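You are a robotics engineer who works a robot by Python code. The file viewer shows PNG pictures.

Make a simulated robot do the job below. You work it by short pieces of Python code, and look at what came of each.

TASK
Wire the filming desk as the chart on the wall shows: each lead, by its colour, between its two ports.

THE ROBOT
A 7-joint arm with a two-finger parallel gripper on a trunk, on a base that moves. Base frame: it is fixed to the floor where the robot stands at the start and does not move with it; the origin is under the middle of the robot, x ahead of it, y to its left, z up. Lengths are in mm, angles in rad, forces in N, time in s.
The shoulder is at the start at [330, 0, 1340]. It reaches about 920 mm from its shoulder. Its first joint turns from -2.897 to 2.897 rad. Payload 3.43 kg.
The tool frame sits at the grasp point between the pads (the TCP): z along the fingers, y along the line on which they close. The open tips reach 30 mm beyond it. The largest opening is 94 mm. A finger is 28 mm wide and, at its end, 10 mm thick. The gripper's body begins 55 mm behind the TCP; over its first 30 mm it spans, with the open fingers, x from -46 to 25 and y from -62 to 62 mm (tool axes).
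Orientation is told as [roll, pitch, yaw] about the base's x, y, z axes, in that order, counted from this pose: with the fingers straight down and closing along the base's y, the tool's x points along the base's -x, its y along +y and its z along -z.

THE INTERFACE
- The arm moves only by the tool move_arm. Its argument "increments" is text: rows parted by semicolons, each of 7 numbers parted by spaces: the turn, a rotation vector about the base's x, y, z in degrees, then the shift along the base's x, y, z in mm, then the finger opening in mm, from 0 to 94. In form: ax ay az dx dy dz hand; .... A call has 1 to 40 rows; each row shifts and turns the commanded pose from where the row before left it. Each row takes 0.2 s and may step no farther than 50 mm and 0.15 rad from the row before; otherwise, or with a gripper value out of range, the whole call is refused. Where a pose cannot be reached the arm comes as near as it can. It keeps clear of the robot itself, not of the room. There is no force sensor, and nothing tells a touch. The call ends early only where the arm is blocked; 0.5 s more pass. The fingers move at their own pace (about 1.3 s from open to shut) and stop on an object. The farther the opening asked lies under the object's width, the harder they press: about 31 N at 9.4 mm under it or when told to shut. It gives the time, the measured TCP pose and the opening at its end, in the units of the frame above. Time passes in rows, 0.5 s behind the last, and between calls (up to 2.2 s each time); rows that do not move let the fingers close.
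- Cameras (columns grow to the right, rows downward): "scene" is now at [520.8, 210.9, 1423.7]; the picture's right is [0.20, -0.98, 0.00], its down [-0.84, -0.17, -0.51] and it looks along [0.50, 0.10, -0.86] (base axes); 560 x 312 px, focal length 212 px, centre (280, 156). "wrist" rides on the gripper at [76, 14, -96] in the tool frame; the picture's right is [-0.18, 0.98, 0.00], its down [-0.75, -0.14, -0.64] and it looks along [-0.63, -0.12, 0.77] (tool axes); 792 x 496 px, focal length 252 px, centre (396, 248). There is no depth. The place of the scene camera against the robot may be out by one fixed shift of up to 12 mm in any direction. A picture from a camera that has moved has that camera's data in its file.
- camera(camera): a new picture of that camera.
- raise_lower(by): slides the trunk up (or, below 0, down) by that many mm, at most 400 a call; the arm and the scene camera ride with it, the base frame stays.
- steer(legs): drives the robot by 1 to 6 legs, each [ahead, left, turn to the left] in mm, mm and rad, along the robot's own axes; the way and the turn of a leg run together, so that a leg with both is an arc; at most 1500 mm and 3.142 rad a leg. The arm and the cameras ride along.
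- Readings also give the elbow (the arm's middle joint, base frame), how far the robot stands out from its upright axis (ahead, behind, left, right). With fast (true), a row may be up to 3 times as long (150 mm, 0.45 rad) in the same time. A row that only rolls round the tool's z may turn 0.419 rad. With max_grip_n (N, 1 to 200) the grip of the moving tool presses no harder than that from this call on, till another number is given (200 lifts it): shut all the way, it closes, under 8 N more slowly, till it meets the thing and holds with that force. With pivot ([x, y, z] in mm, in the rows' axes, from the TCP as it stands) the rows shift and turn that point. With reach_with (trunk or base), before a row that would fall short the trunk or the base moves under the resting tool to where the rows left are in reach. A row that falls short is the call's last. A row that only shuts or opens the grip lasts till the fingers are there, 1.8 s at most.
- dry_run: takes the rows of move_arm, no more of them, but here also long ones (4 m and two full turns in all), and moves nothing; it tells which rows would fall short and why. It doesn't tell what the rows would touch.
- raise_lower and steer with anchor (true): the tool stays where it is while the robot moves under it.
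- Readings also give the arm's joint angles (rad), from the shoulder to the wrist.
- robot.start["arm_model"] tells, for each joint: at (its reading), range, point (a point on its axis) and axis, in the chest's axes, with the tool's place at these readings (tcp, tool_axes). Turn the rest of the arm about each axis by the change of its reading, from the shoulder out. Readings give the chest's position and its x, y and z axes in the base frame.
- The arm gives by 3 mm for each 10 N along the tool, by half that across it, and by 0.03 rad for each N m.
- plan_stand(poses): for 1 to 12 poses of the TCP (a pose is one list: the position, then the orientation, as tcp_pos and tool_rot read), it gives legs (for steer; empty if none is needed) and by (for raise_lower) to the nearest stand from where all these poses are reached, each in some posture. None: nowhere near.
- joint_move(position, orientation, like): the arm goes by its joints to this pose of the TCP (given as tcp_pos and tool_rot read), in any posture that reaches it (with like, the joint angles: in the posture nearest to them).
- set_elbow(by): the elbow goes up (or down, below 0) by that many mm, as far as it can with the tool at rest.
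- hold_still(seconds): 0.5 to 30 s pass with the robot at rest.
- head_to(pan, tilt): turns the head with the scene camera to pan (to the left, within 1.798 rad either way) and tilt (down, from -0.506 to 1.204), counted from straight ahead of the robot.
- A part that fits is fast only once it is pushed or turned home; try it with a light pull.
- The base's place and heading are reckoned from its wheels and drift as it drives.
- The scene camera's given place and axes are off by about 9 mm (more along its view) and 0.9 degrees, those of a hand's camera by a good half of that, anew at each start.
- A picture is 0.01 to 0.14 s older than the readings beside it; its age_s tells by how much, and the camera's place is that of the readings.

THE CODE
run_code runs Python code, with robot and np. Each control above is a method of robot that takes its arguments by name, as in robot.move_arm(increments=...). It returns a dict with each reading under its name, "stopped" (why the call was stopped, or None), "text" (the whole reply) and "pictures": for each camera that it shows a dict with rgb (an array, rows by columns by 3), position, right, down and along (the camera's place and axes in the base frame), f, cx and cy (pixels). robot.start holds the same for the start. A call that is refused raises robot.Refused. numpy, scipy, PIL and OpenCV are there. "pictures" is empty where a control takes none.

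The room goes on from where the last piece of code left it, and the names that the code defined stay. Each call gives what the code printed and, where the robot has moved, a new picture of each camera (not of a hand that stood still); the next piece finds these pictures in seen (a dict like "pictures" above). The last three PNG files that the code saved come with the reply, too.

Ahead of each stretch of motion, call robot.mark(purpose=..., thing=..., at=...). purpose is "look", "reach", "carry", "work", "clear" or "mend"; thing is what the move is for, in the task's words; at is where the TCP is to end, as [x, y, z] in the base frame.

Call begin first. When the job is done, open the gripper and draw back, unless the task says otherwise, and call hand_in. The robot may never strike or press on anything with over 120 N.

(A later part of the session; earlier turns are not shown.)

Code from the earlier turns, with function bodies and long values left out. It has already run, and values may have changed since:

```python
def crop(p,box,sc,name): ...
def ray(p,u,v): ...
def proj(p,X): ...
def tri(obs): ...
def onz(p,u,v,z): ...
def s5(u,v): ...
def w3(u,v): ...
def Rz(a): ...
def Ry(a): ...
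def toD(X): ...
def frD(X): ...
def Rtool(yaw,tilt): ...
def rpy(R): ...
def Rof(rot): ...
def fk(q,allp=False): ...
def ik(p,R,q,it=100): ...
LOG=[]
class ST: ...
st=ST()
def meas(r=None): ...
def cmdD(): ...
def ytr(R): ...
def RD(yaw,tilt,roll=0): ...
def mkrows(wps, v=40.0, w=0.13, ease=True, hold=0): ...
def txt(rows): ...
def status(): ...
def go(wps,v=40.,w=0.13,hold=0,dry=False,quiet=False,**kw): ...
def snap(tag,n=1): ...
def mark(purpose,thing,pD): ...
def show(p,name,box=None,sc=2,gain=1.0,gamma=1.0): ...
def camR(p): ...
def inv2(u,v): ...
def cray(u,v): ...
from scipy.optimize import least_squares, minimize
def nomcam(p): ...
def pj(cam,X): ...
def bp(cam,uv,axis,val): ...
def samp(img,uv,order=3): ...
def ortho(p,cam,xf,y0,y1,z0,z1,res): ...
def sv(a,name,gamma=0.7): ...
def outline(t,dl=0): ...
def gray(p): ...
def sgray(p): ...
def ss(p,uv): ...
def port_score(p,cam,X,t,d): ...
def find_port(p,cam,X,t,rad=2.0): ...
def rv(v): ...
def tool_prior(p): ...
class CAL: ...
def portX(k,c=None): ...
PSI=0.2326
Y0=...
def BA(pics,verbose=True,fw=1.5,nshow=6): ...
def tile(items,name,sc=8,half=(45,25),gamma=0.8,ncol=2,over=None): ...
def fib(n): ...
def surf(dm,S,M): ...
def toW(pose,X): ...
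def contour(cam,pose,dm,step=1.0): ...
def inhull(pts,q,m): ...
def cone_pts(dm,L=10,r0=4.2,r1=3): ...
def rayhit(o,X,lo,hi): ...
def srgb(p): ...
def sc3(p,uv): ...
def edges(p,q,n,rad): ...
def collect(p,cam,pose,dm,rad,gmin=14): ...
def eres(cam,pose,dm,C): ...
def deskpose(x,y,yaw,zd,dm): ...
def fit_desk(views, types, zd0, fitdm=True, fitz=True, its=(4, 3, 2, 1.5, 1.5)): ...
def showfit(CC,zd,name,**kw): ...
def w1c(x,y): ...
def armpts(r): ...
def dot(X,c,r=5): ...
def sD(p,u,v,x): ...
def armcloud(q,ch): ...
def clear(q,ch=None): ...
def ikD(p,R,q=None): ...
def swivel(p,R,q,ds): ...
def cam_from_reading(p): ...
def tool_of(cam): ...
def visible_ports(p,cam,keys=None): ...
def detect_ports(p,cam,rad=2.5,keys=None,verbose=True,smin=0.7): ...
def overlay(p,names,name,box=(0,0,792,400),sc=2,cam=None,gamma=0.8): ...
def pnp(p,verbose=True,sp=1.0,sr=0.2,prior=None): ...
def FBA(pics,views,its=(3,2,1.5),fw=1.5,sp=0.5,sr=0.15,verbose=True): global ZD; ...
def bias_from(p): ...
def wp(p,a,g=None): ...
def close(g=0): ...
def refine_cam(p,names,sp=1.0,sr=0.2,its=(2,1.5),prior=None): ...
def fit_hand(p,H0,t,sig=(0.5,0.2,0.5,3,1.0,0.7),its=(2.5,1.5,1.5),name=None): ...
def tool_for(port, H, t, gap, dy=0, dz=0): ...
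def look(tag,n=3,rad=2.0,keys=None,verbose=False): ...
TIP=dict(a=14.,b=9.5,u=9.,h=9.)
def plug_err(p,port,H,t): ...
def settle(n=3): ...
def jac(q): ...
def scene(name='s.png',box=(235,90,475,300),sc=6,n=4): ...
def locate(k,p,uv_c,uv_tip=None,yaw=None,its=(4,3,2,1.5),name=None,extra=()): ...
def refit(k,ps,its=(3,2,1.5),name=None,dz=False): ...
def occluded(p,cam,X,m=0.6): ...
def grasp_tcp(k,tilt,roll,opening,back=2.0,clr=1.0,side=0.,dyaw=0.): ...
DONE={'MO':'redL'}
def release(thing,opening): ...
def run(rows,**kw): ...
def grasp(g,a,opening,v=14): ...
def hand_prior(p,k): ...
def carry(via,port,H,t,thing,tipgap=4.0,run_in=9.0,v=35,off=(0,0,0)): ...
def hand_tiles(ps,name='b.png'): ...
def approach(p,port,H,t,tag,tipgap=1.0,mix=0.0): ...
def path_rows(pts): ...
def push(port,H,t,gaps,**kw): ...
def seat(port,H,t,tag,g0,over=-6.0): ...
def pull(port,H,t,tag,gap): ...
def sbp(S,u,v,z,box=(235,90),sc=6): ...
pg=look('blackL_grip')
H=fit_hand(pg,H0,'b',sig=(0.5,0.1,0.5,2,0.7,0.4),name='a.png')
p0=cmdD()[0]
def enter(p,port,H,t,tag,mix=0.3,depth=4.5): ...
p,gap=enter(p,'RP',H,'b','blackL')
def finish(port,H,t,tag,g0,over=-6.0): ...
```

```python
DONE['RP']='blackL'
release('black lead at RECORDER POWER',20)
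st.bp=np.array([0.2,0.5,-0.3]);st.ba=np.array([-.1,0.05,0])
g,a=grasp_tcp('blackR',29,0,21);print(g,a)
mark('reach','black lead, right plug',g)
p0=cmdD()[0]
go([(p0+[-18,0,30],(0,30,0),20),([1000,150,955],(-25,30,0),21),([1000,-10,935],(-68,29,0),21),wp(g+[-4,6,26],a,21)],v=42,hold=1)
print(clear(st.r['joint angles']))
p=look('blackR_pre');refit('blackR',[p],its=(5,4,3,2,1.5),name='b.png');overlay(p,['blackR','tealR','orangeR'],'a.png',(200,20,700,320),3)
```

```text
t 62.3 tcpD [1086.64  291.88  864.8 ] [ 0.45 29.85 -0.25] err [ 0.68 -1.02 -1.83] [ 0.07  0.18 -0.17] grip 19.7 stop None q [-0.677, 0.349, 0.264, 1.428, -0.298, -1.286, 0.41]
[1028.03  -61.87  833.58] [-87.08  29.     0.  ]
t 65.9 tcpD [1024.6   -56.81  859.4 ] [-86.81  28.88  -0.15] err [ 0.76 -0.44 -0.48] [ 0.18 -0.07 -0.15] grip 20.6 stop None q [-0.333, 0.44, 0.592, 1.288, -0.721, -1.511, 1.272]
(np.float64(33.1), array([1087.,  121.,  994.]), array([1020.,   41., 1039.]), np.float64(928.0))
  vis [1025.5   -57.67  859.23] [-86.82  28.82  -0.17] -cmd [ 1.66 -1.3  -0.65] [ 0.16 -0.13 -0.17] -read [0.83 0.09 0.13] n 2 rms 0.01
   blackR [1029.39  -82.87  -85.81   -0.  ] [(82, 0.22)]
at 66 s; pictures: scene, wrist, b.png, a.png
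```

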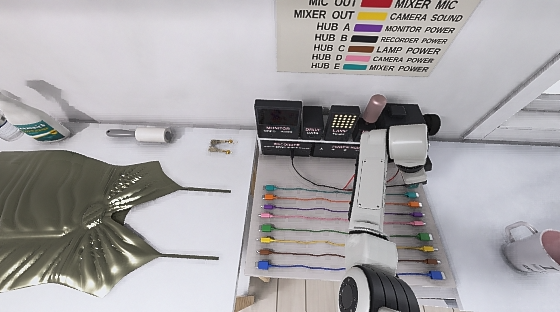

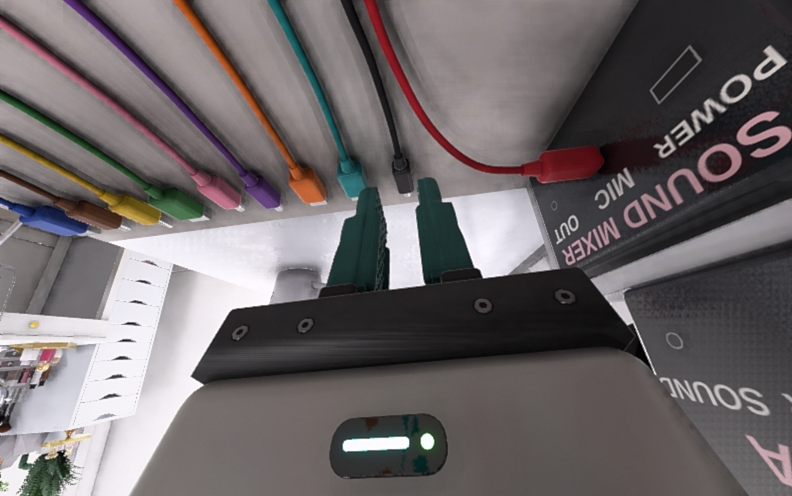

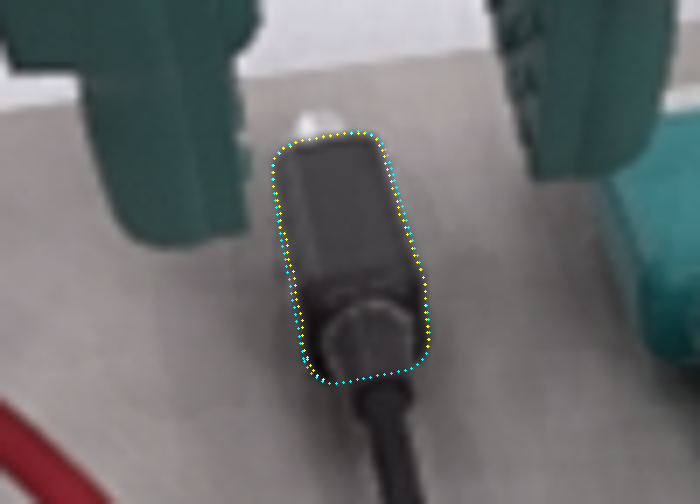

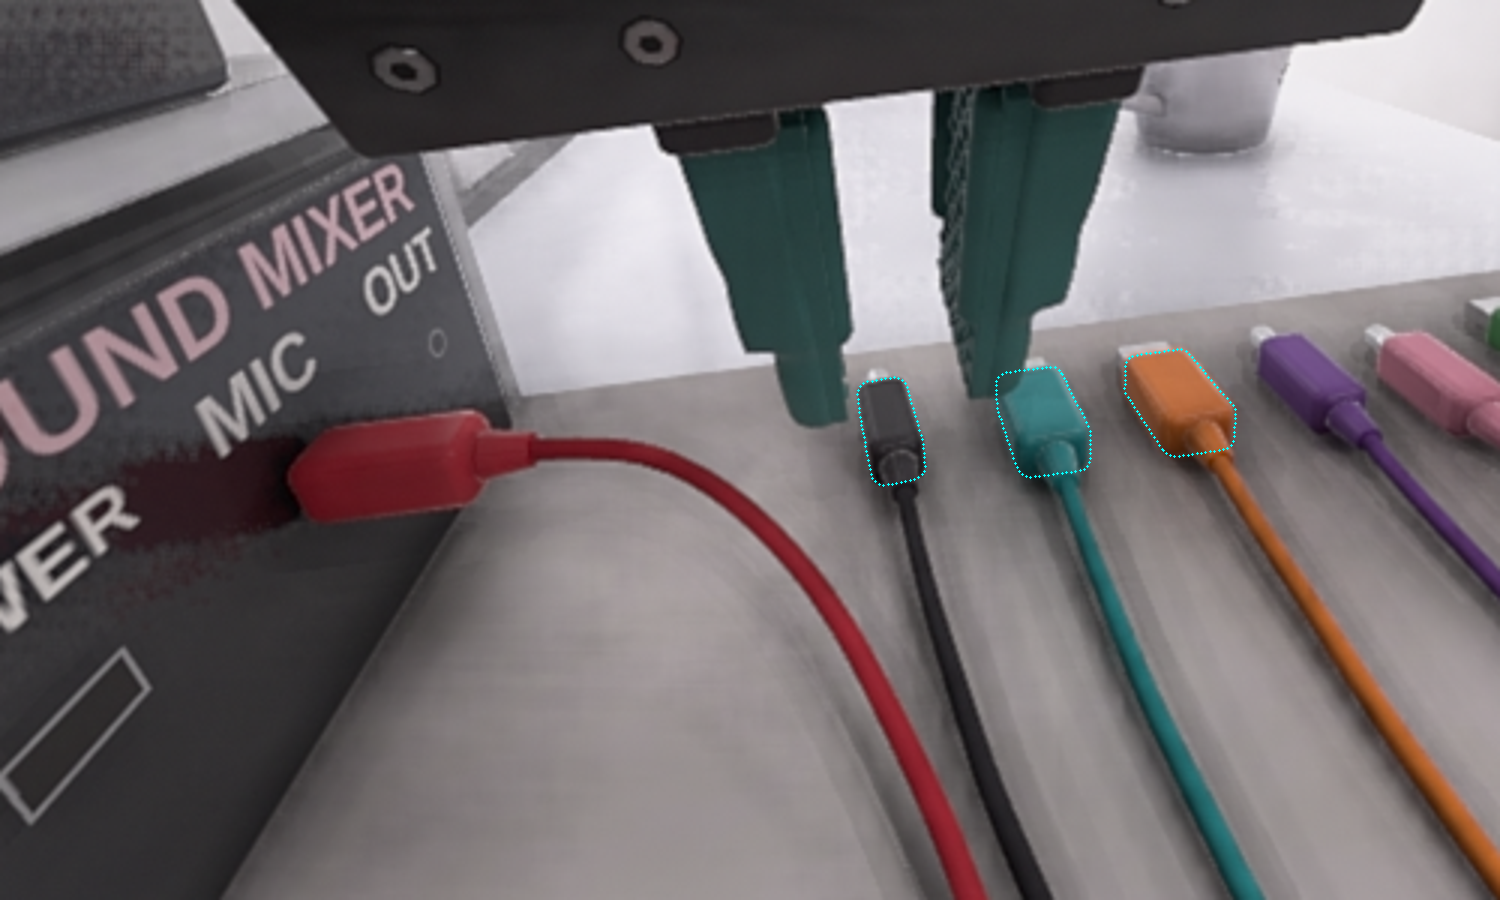

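```python
st.bp=np.array([0.8,-0.4,-0.5]);st.ba=np.array([0,0.,0])
g,a=grasp_tcp('blackR',29,0,21,back=2.5,clr=1.3)
grasp(g,a,21)
pg=look('blackR_grip');print(list(pg['obs']))
H0=hand_prior(pg,'blackR');H=fit_hand(pg,H0,'b',sig=(0.5,0.1,0.5,2,0.7,0.4),name='b.png')
if 10<st.r['gripper_width']<12:
    st.bp=np.array([0.6,0.2,-1.0])
    mark('carry','black lead to HUB B',tool_for('HB',H,'b',0)[0])
    p0=cmdD()[0]
    go([(p0+[-10,3,24],(-84,29,0),0),([965,20,880],(-45,29,0),0),([965,150,885],(-8,29,0),0),([1020,182,878],(0,29,0),0)],v=38,hold=1)
    p=look('blackR_way');show(p,'a.png',(0,0,792,330),2,gamma=0.7);S=scene()
```

```text
t 67.6 tcpD [1029.32  -65.94  833.3 ] [-85.69  28.76  -0.2 ] err [ 1.92  0.29 -1.08] [ 0.12 -0.24 -0.2 ] grip 10.5 stop None q [-0.298, 0.442, 0.583, 1.203, -0.717, -1.426, 1.285]
  vis [1028.59  -66.19  833.48] [-85.76  28.77  -0.16] -cmd [ 1.2   0.04 -0.9 ] [ 0.05 -0.23 -0.16] -read [0.21 0.02 0.32] n 1 rms 0.00
['XO']
  off-centre before closing -0.36 yaw diff 0.0
  finger front corner behind body front 3.0, low corner [-14.54   0.    -5.12]
in hand: d [-0.03  0.03 -0.11 -0.43 -0.09  0.02] sd [0.44 0.09 0.25 1.79 0.67 0.38] n 19 rms 0.26
t 71.1 tcpD [1022.31  182.98  879.7 ] [ 0.08 29.05  0.  ] err [2.31 0.98 1.7 ] [0.08 0.05 0.  ] grip 10.5 stop None q [-0.623, 0.108, 0.339, 1.815, -0.171, -1.424, 0.257]
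  vis [1022.32  182.07  879.88] [-0.05 29.1  -0.14] -cmd [2.32 0.07 1.88] [-0.05  0.1  -0.14] -read [ 0.45 -0.35  0.25] n 8 rms 0.05
at 71 s; pictures: scene, wrist, b.png, a.png, s.png
```

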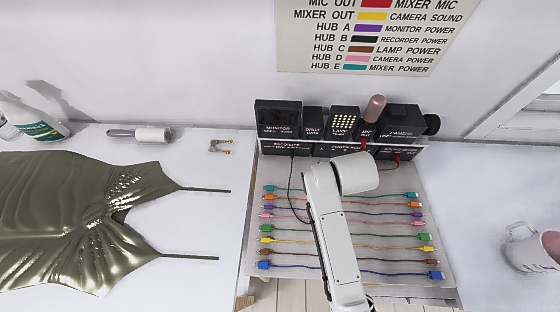

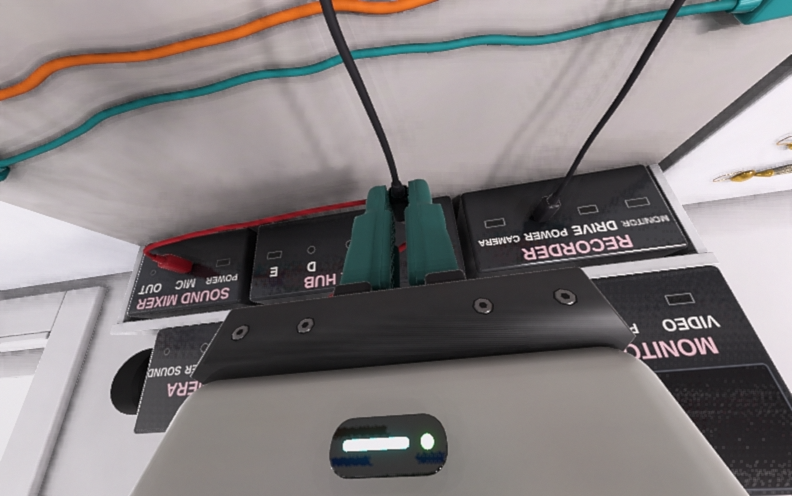

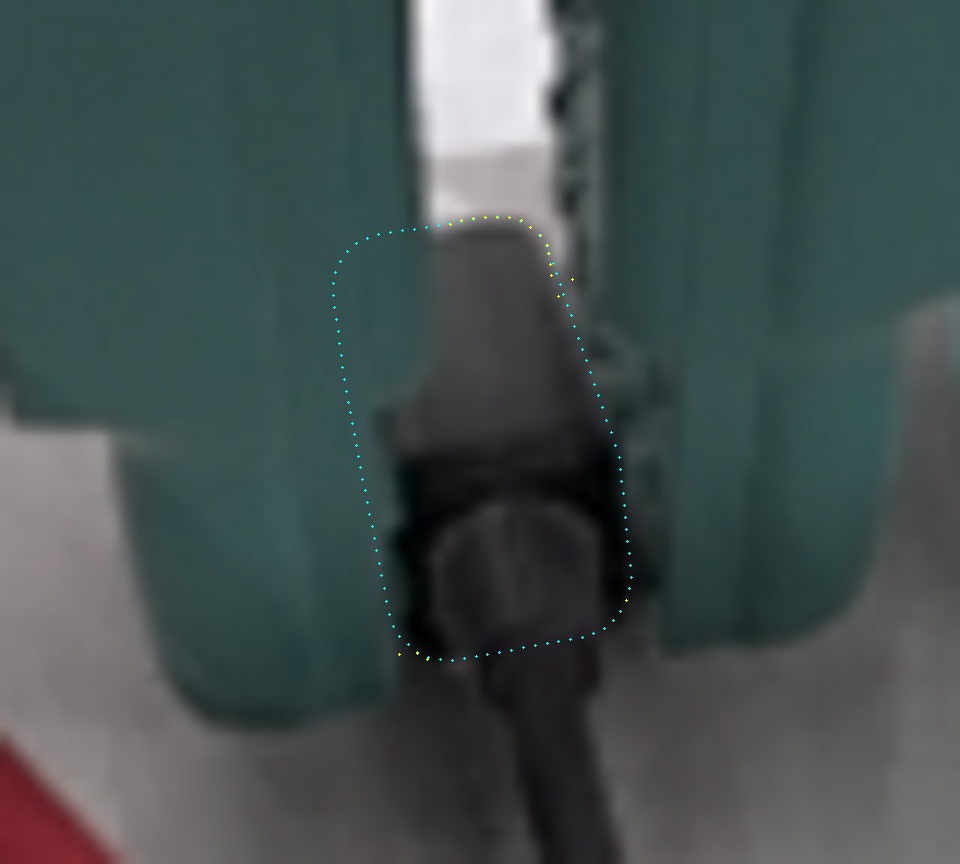

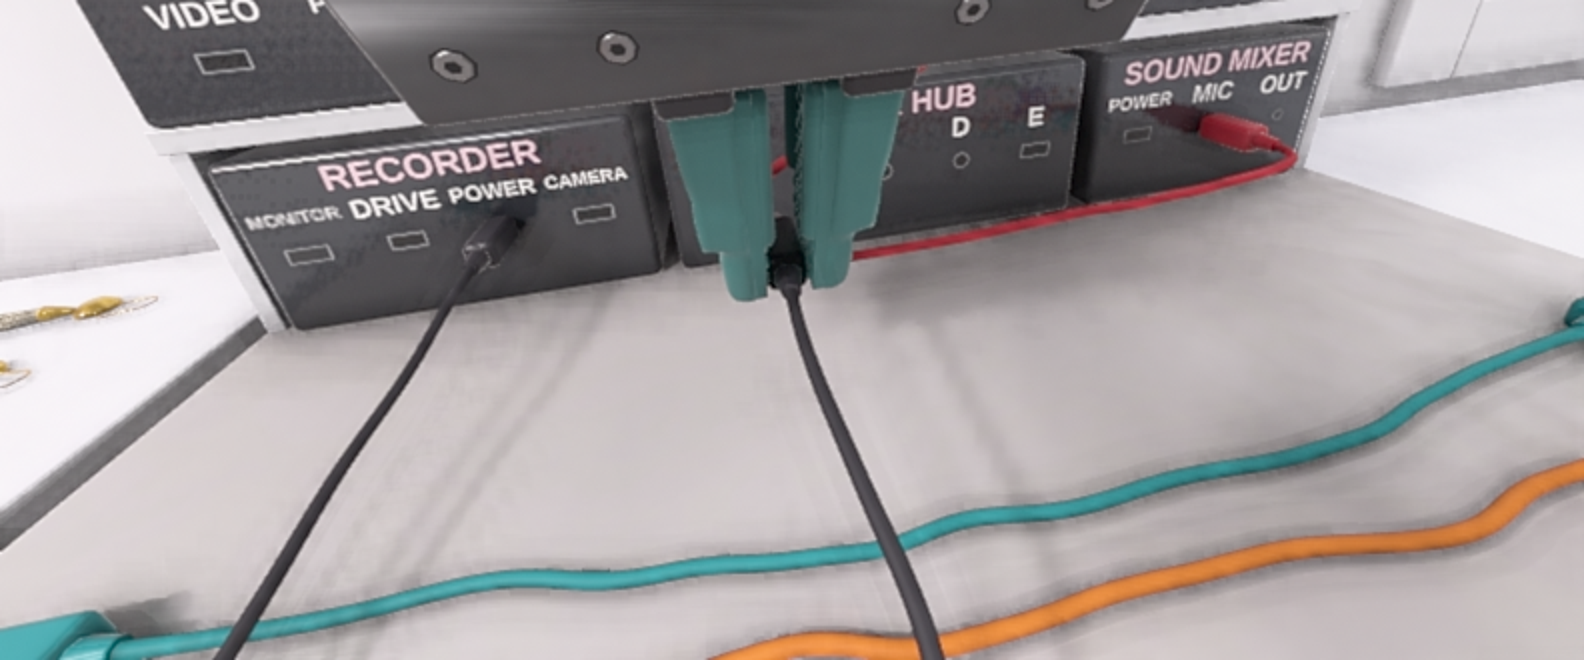

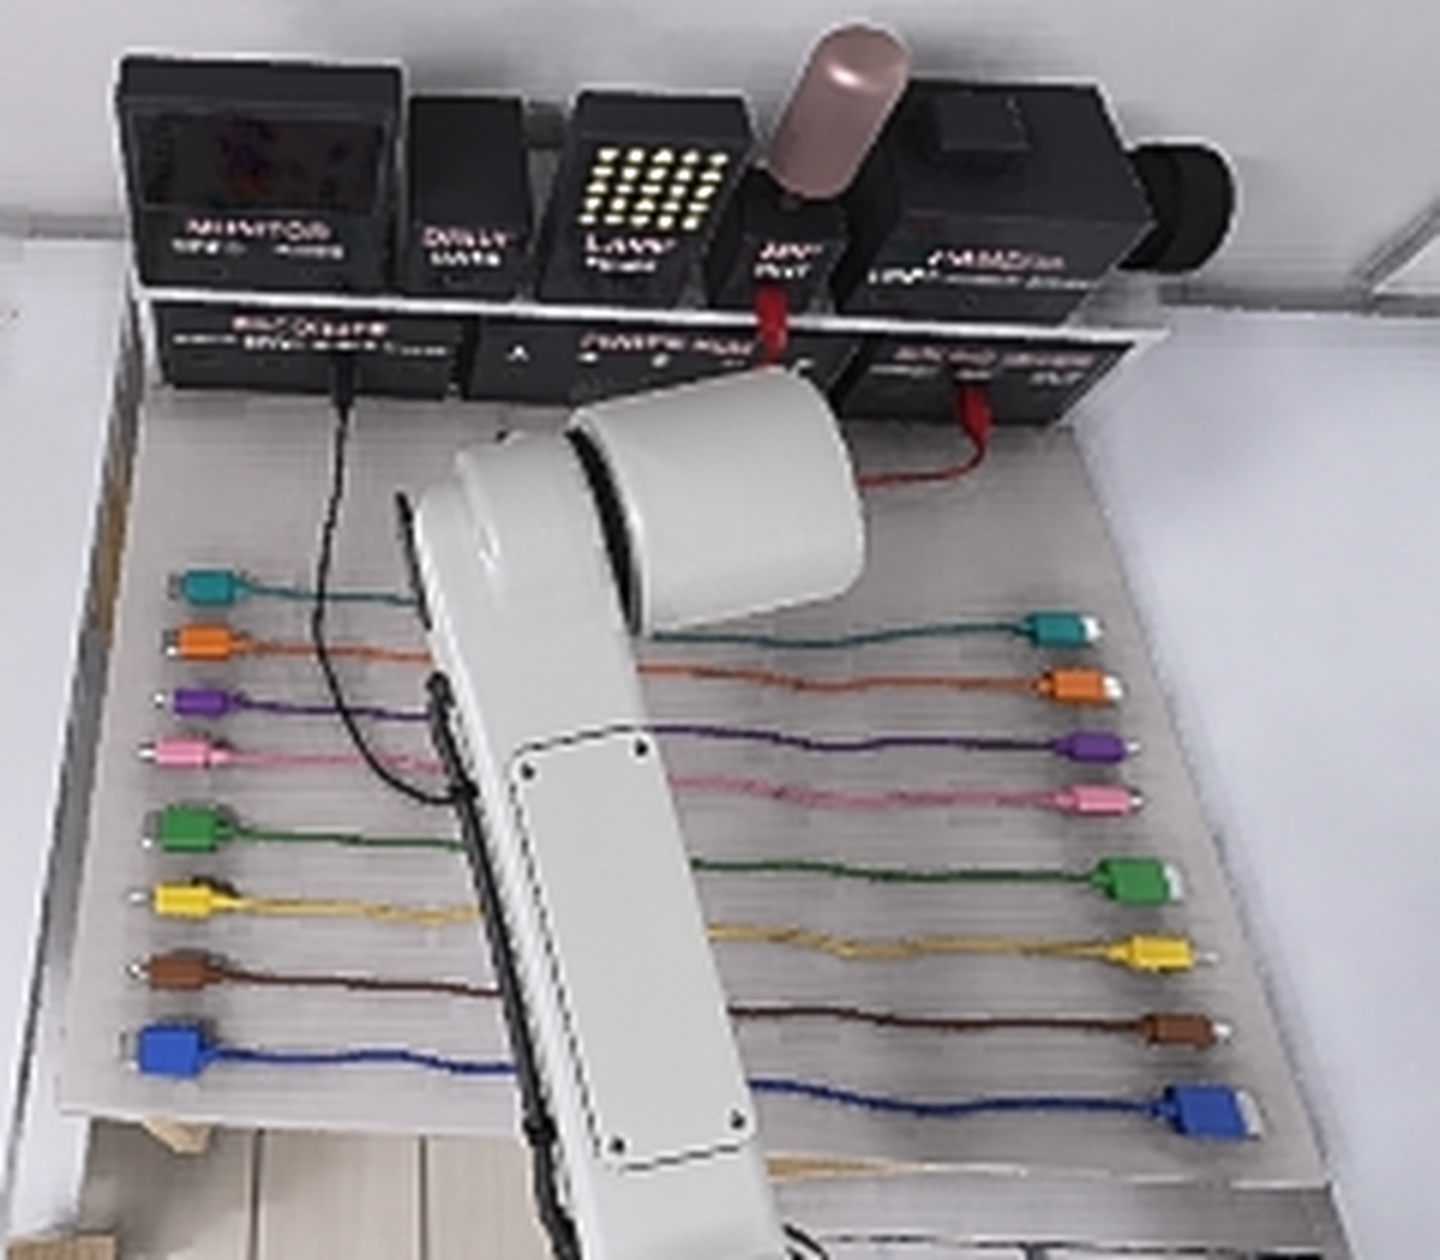

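```python
def scam(S): return toD(S['position']),Rz(-PSI)@camR(S)
# calibrate the scene camera on known points
KN=[((205,588),(996,359,806)),((203,644),(965,359,806)),((1057,629),(996.2,-79,806)),((1074,687),(965.3,-79,806)),((1092,747),(934.4,-79,806)),((1133,880),(872.6,-79,806)),((1160,954),(841.3,-79,806)),((183,901),(841,359,806)),((168,1051),(779,359,806)),((1202,1112),(779,-79,806)),((770,305),(1106,85.2,916.5)),((969,405),(1106,-48,837.5))]
def spj(c,X):
    d=(np.asarray(X,float)-c[0])@c[1];return (np.stack([280+211.6*d[...,0]/d[...,2],156+211.6*d[...,1]/d[...,2]],-1)-[235,90])*6
c0=scam(S);f=lambda e:np.r_[(spj((c0[0]+e[:3],rv(e[3:]/100)@c0[1]),[k[1] for k in KN])-[k[0] for k in KN]).ravel()/3,e[:3]/12,e[3:]/1.5]
e=least_squares(f,np.zeros(6)).x;SC=(c0[0]+e[:3],rv(e[3:]/100)@c0[1]);print(e,f(e)[:-6].std()*3)
def sb(u,v,z=None,x=None):
    d=SC[1]@np.array([(u/6+235-280)/211.6,(v/6+90-156)/211.6,1]);return SC[0]+d*((z-SC[0][2])/d[2] if z is not None else (x-SC[0][0])/d[0])
for z in(805,820,835): X=sb(870,483,z);print(z,X,(np.array([792,330])-pj(p['cam'],X))*2)
for x in(1050,1060,1070,1080): print(x,bp(p['cam'],(792-858/2,330-254/2),0,x),bp(p['cam'],(792-778/2,330-165/2),0,x),bp(p['cam'],(792-920/2,330-68/2),0,x))
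X=bp(p['cam'],(792-223/2,330-62/2),0,CAL.xf);print('MV',X);u,s_,fr=find_port(p,p['cam'],X,'h',1.5);print(bp(p['cam'],u,0,CAL.xf+CAL.sl*200),s_,fr)
show(p,'a.png',(310,150,490,310),7,gamma=0.6)
```

```text
[ 0.09 -9.64 -8.94 -0.21  0.11  0.29] 2.6477529966704125
805 [1076.53   -0.47  805.  ] [1186.41  235.01]
820 [1067.92    7.21  820.  ] [1195.28  216.1 ]
835 [1059.31   14.89  835.  ] [1205.46  194.4 ]
1050 [1050.    155.71  839.61] [1050.    179.24  875.13] [1050.    134.43  899.38]
1060 [1060.    153.1   833.17] [1060.    178.31  871.2 ] [1060.    130.33  897.16]
1070 [1070.    150.5   826.73] [1070.    177.37  867.27] [1070.    126.22  894.95]
1080 [1080.    147.9   820.29] [1080.    176.43  863.34] [1080.    122.12  892.74]
MV [1118.65  366.17  916.38]
[1118.19  365.24  916.36] 4.334782023713624 1.0
at 71 s; pictures: a.png
```

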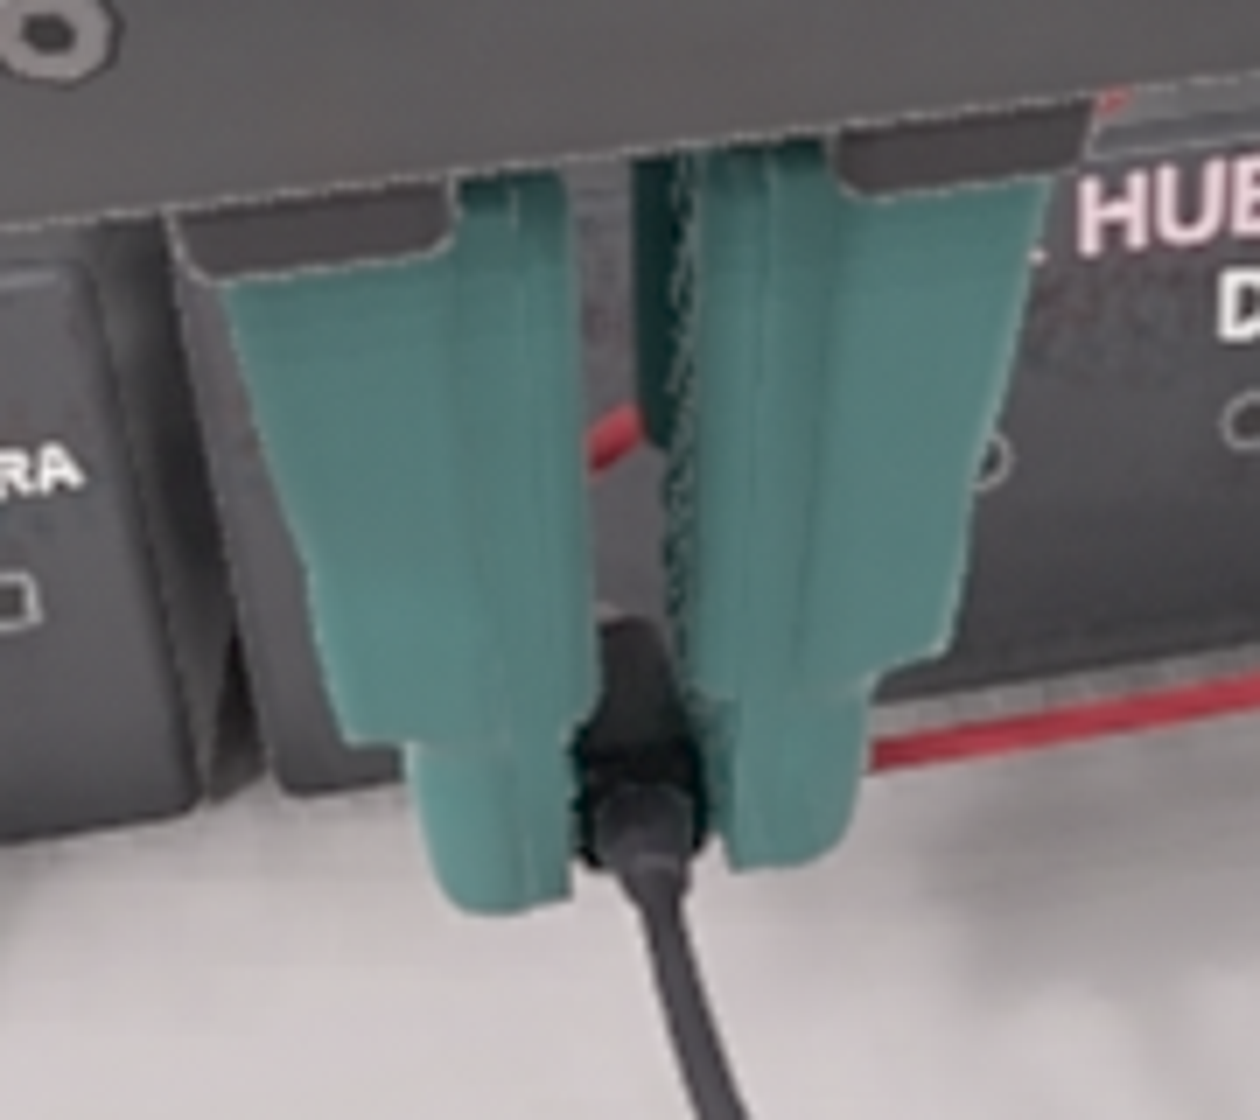

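```python
CAL.py['MV']=365.24;Y0['MV']=365.2
mark('mend','black plug caught in the red loop',[982,212,880])
go([([1003,192,878],(-25,29,0),0),([982,212,880],(-35,29,0),0)],v=22,w=0.14,hold=1)
p=look('blackR_unhook');show(p,'a.png',(0,0,792,330),2,gamma=0.7);S=scene()
```

```text
t 73.1 tcpD [982.86 211.23 880.5 ] [-35.13  28.65   0.05] err [ 0.86 -0.77  0.5 ] [-0.13 -0.35  0.05] grip 10.5 stop None q [-0.757, 0.117, 0.267, 1.745, -0.473, -1.607, 1.019]
  vis [983.46 211.02 879.13] [-35.12  28.7   -0.01] -cmd [ 1.46 -0.98 -0.87] [-0.12 -0.3  -0.01] -read [ 0.18 -0.38 -1.19] n 4 rms 0.04
at 73 s; pictures: scene, wrist, a.png, s.png
```

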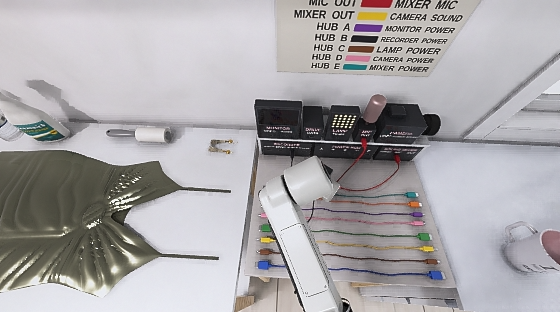

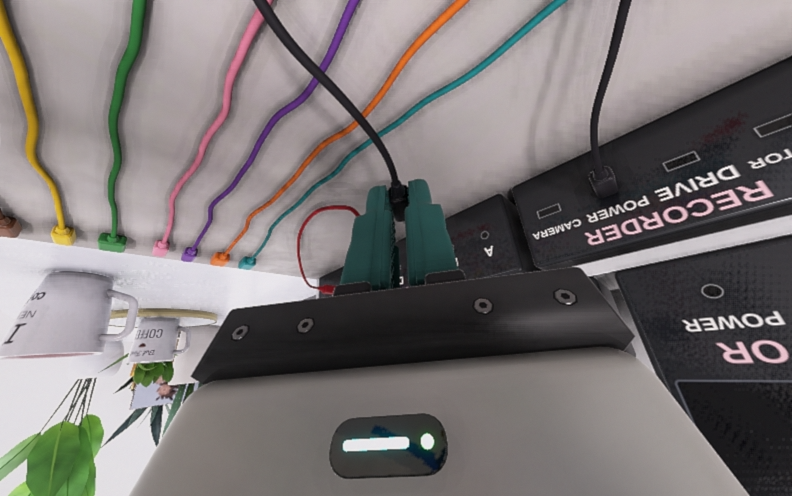

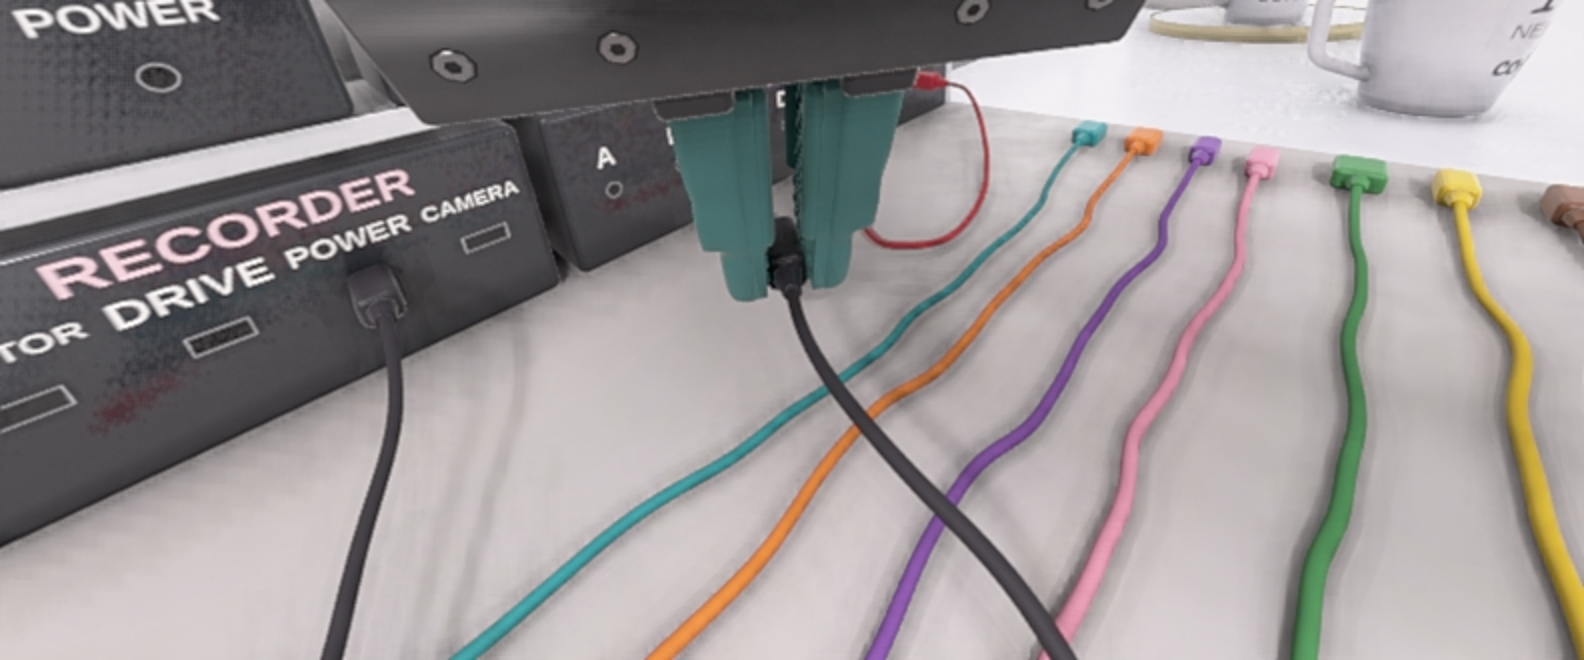

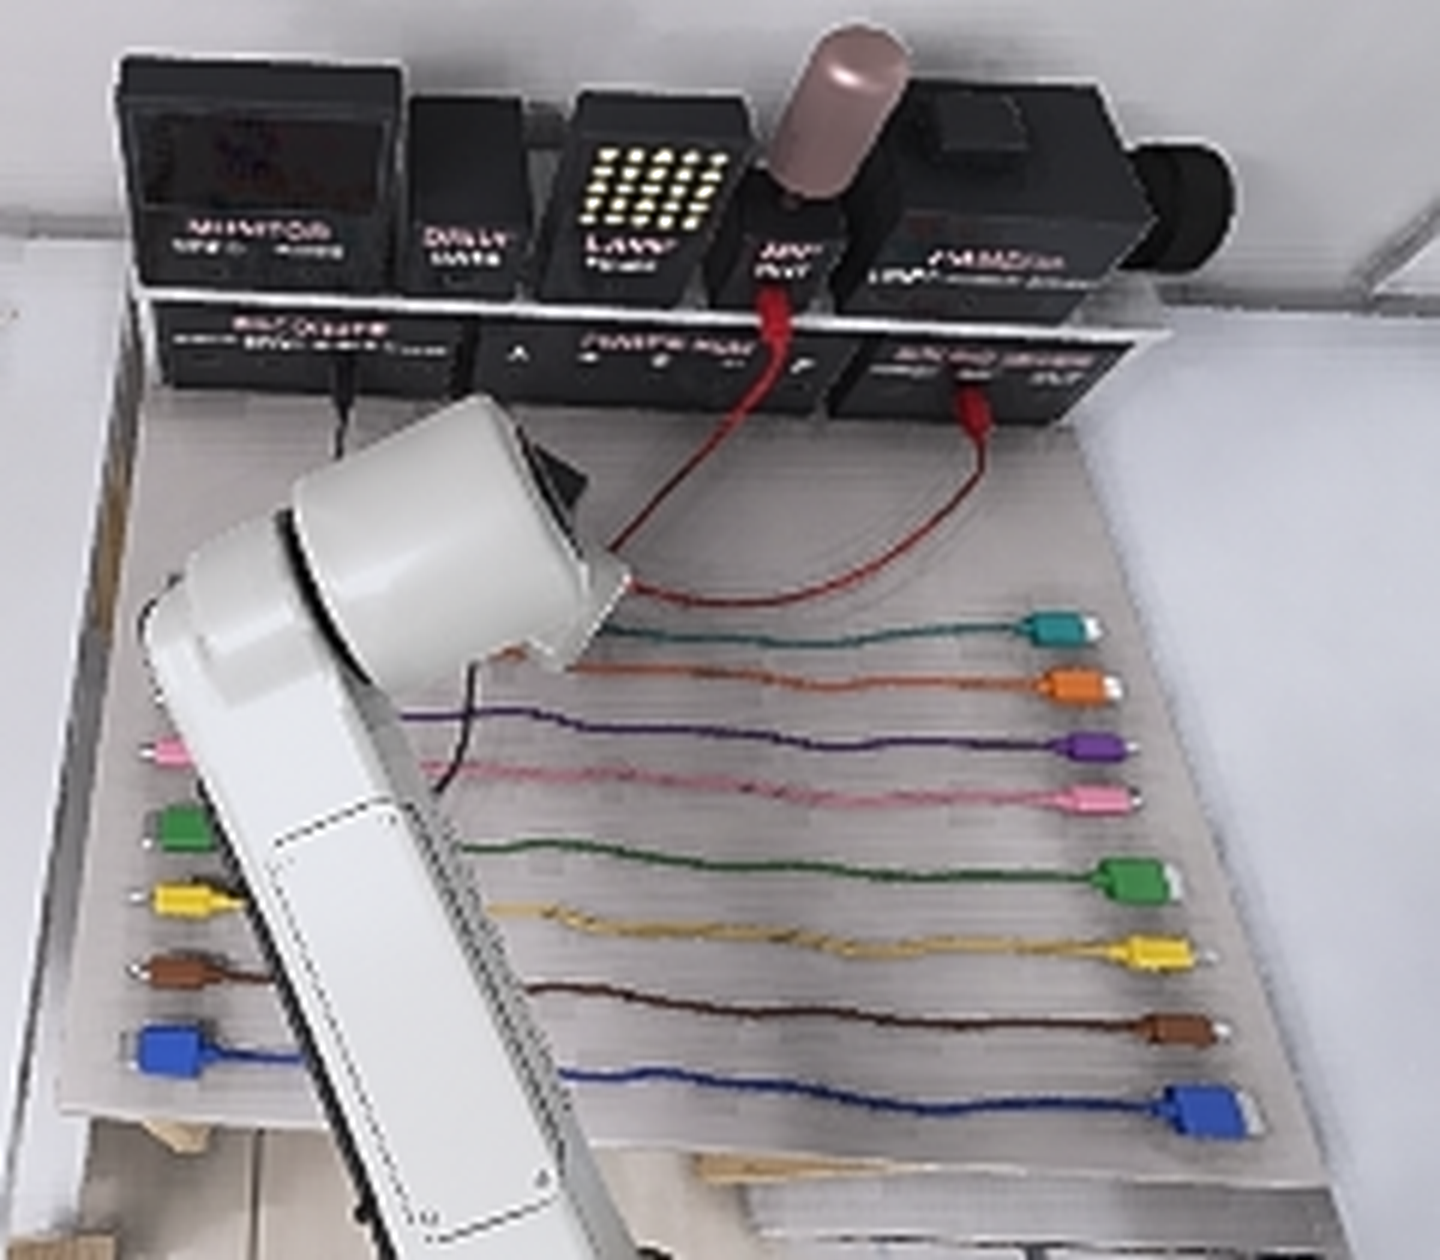

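```python
print(sb(610,565,825),sb(700,450,880))
st.bp=np.array([1.0,-0.2,-0.6]);st.ba=np.array([0,-0.1,0])
carry([([1030,216,874],(-8,29,0),0),([1062,203,868],(0,29,0),0)],'HB',H,'b','black lead to HUB B',tipgap=3.5,run_in=6,v=28,off=np.array([0,2,0]))
p=look('blackR_hov');plug_err(p,'HB',H,'b');hand_tiles([pg,p]);print(list(p['obs']))
show(p,'a.png',(0,0,792,330),2,gamma=0.7)
```

```text
[1010.1   152.34  825.  ] [1047.85  117.4   880.  ]
rows 12
t 75.8 tcpD [1074.2   158.66  864.  ] [ 0.17 28.82  0.05] err [-0.82 -2.67 -2.09] [0.05 0.05 0.05] grip 10.5 stop None q [-0.555, 0.255, 0.408, 1.604, -0.168, -1.337, 0.127]
  vis [1075.4   159.62  864.5 ] [-0.03 28.79 -0.07] -cmd [ 0.39 -1.7  -1.59] [-0.14  0.01 -0.07] -read [0.52 0.17 0.71] n 10 rms 0.05
  HB: tip [-4.06 -1.63 -0.91] gap 13.56 yaw -0.14 pitch 0.11 roll -0.50
['MP', 'CP', 'CS', 'RM', 'RD', 'RC', 'HA', 'HE', 'XP', 'XO']
at 76 s; pictures: scene, wrist, b.png, a.png
```

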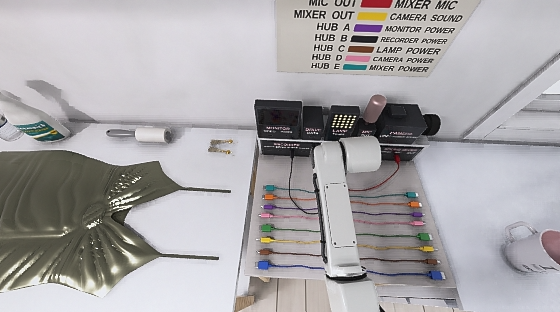

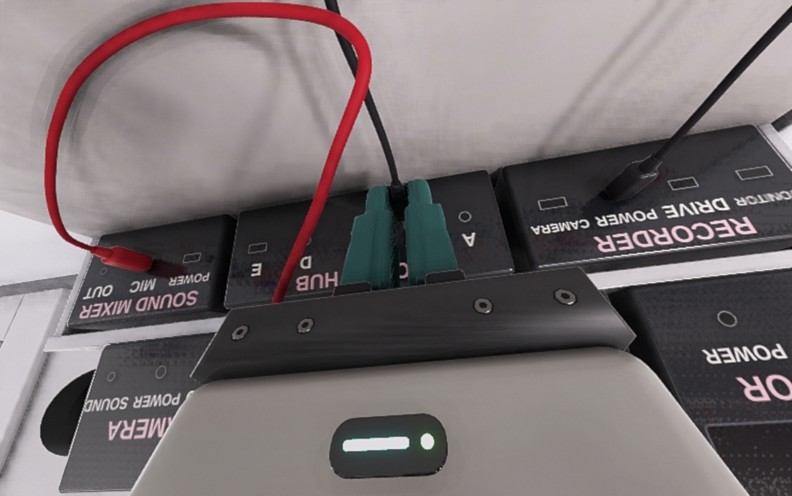

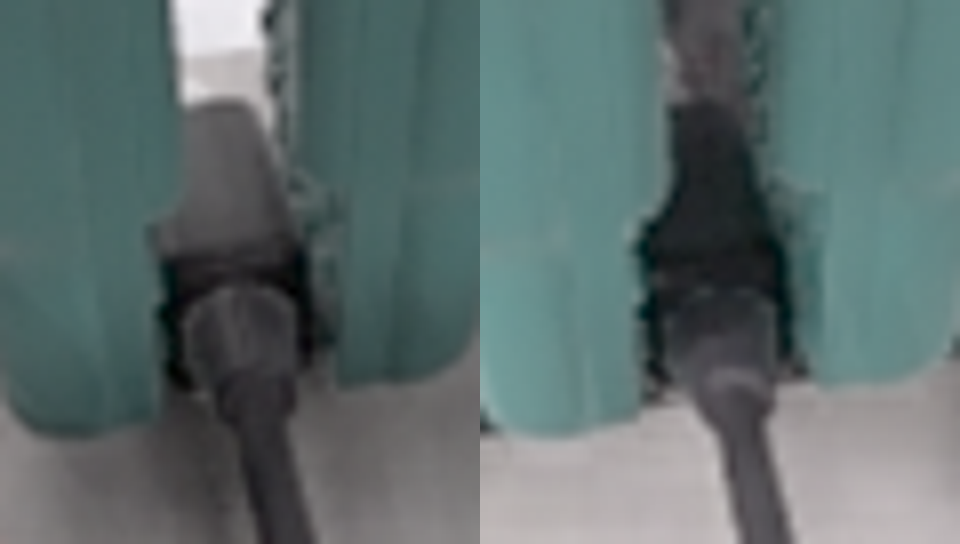

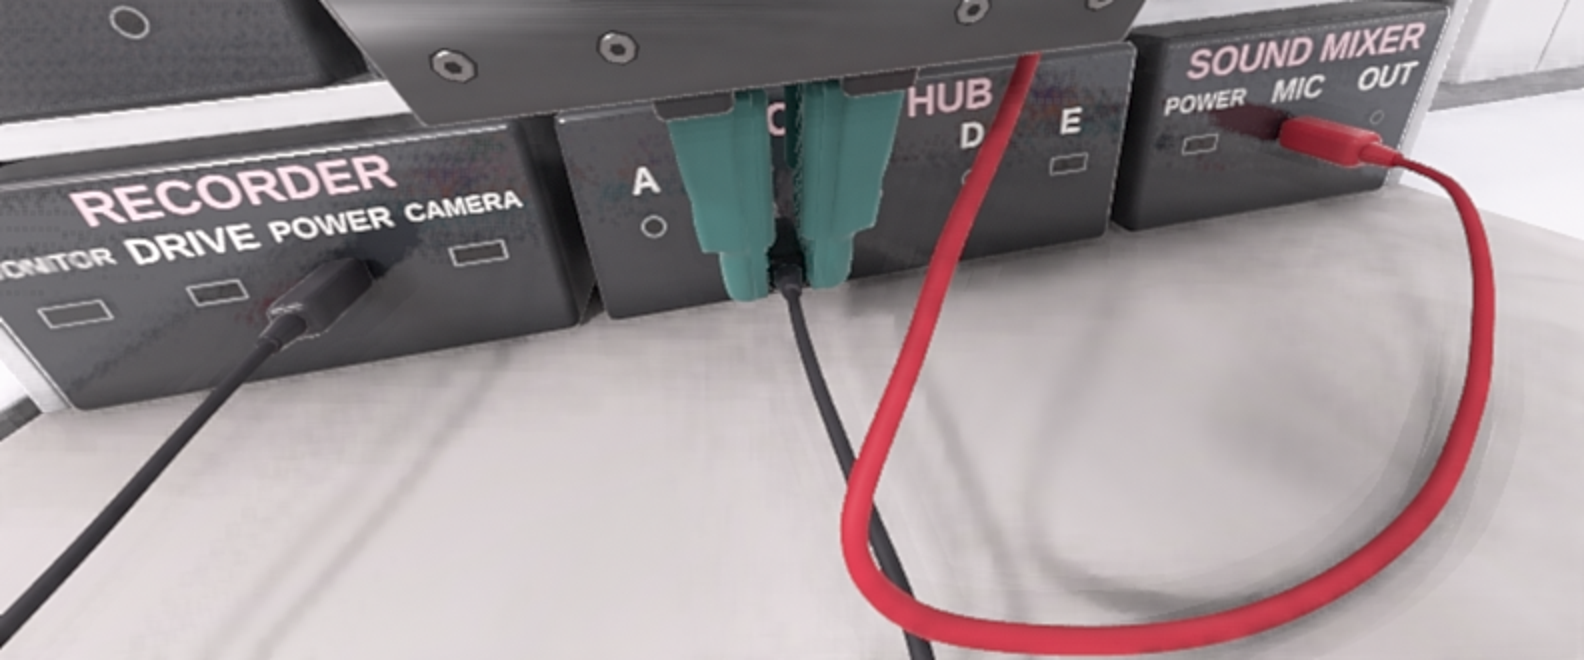

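```python
mark('work','black lead into HUB B',tool_for('HB',H,'b',0)[0])
p,e=approach(p,'HB',H,'b','blackR_near',tipgap=1.5,mix=0.5)
if np.hypot(*e[0][1:])<1.1:
    p,gap=enter(p,'HB',H,'b','blackR');hand_tiles([pg,LOG[-2],p])
```

```text
t 76.5 tcpD [1077.78  159.87  865.5 ] [ 0.11 28.82 -0.05] err [ 0.45 -2.21 -1.08] [-0.14  0.16 -0.12] grip 10.5 stop None q [-0.552, 0.264, 0.407, 1.595, -0.171, -1.337, 0.126]
  vis [1078.26  160.41  865.67] [-0.02 28.8  -0.09] -cmd [ 0.93 -1.67 -0.91] [-0.27  0.13 -0.15] -read [ 0.43  0.05 -0.02] n 10 rms 0.07
  HB: tip [-1.2  -0.85  0.27] gap 10.70 yaw -0.13 pitch 0.12 roll -0.51
  HB: tip [-1.2  -0.85  0.27] gap 10.70 yaw -0.13 pitch 0.12 roll -0.51
t 77.8 tcpD [1082.44  160.92  864.9 ] [ 0.26 28.65 -0.2 ] err [-0.71 -1.68 -1.56] [-0.09  0.07 -0.33] grip 10.5 stop None q [-0.546, 0.276, 0.405, 1.578, -0.173, -1.333, 0.117]
  vis [1082.15  161.41  865.18] [ 0.29 28.69 -0.18] -cmd [-1.   -1.19 -1.28] [-0.05  0.12 -0.31] -read [-0.26  0.44 -0.09] n 11 rms 0.07
  HB: tip [ 2.64  0.3  -0.3 ] gap 6.86 yaw 0.18 pitch 0.02 roll -0.61
at 78 s; pictures: scene, wrist, b.png
```

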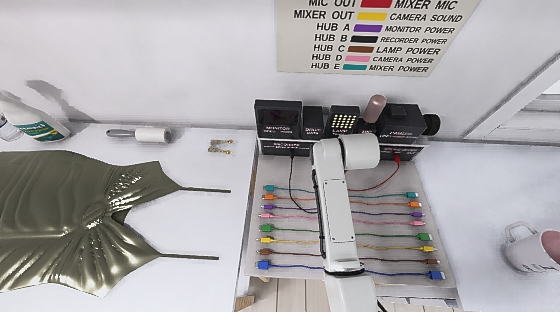

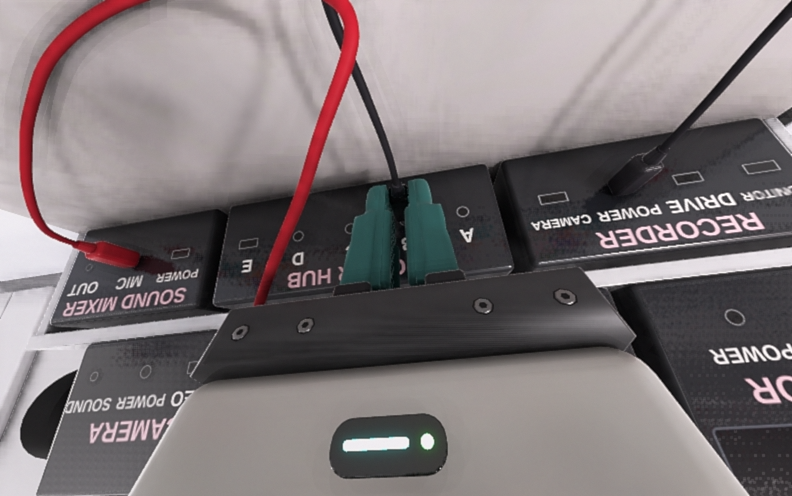

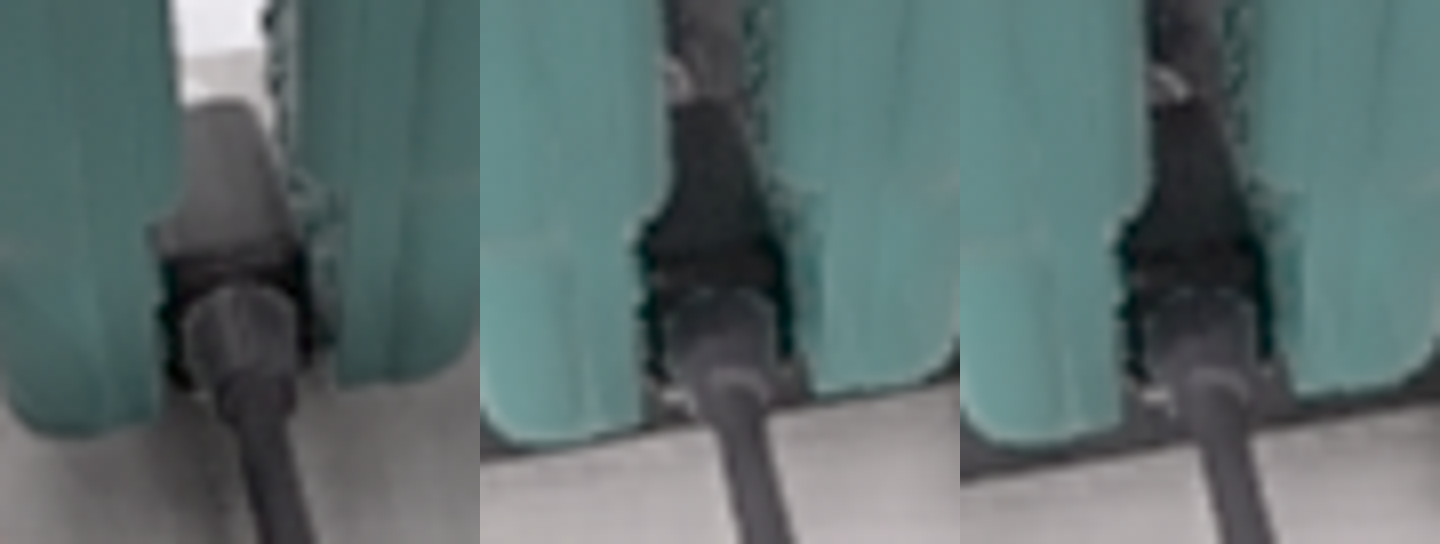

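```python
finish('HB',H,'b','blackR',5)
S=scene()
```

```text
t 79.1 tcpD [1090.36  162.23  865.5 ] [ 0.51 27.9   0.05] err [-3.8  -0.39 -0.96] [ 0.16 -0.67 -0.08] grip 10.5 stop None q [-0.529, 0.311, 0.403, 1.538, -0.173, -1.34, 0.098]
  vis [1090.46  161.18  865.66] [ 0.48 27.87 -0.07] -cmd [-3.7  -1.45 -0.79] [ 0.13 -0.71 -0.2 ] -read [ 0.07 -0.7  -0.41] n 10 rms 0.04
  HB: tip [10.54  0.23 -0.37] gap -1.04 yaw 0.36 pitch -0.80 roll -0.50
t 79.8 tcpD [1089.92  162.13  865.  ] [ 0.54 28.71  0.  ] err [ 2.42 -0.48 -1.46] [ 0.19  0.13 -0.13] grip 10.5 stop None q [-0.532, 0.298, 0.403, 1.55, -0.171, -1.326, 0.105]
  vis [1090.06  161.15  865.25] [ 0.46 28.61 -0.02] -cmd [ 2.57 -1.46 -1.2 ] [ 0.11  0.03 -0.14] -read [-0.05 -0.64 -0.07] n 10 rms 0.07
  HB: tip [10.51  0.22 -0.28] gap -1.01 yaw 0.34 pitch -0.06 roll -0.44
at 80 s; pictures: scene, wrist, b.png, s.png
```

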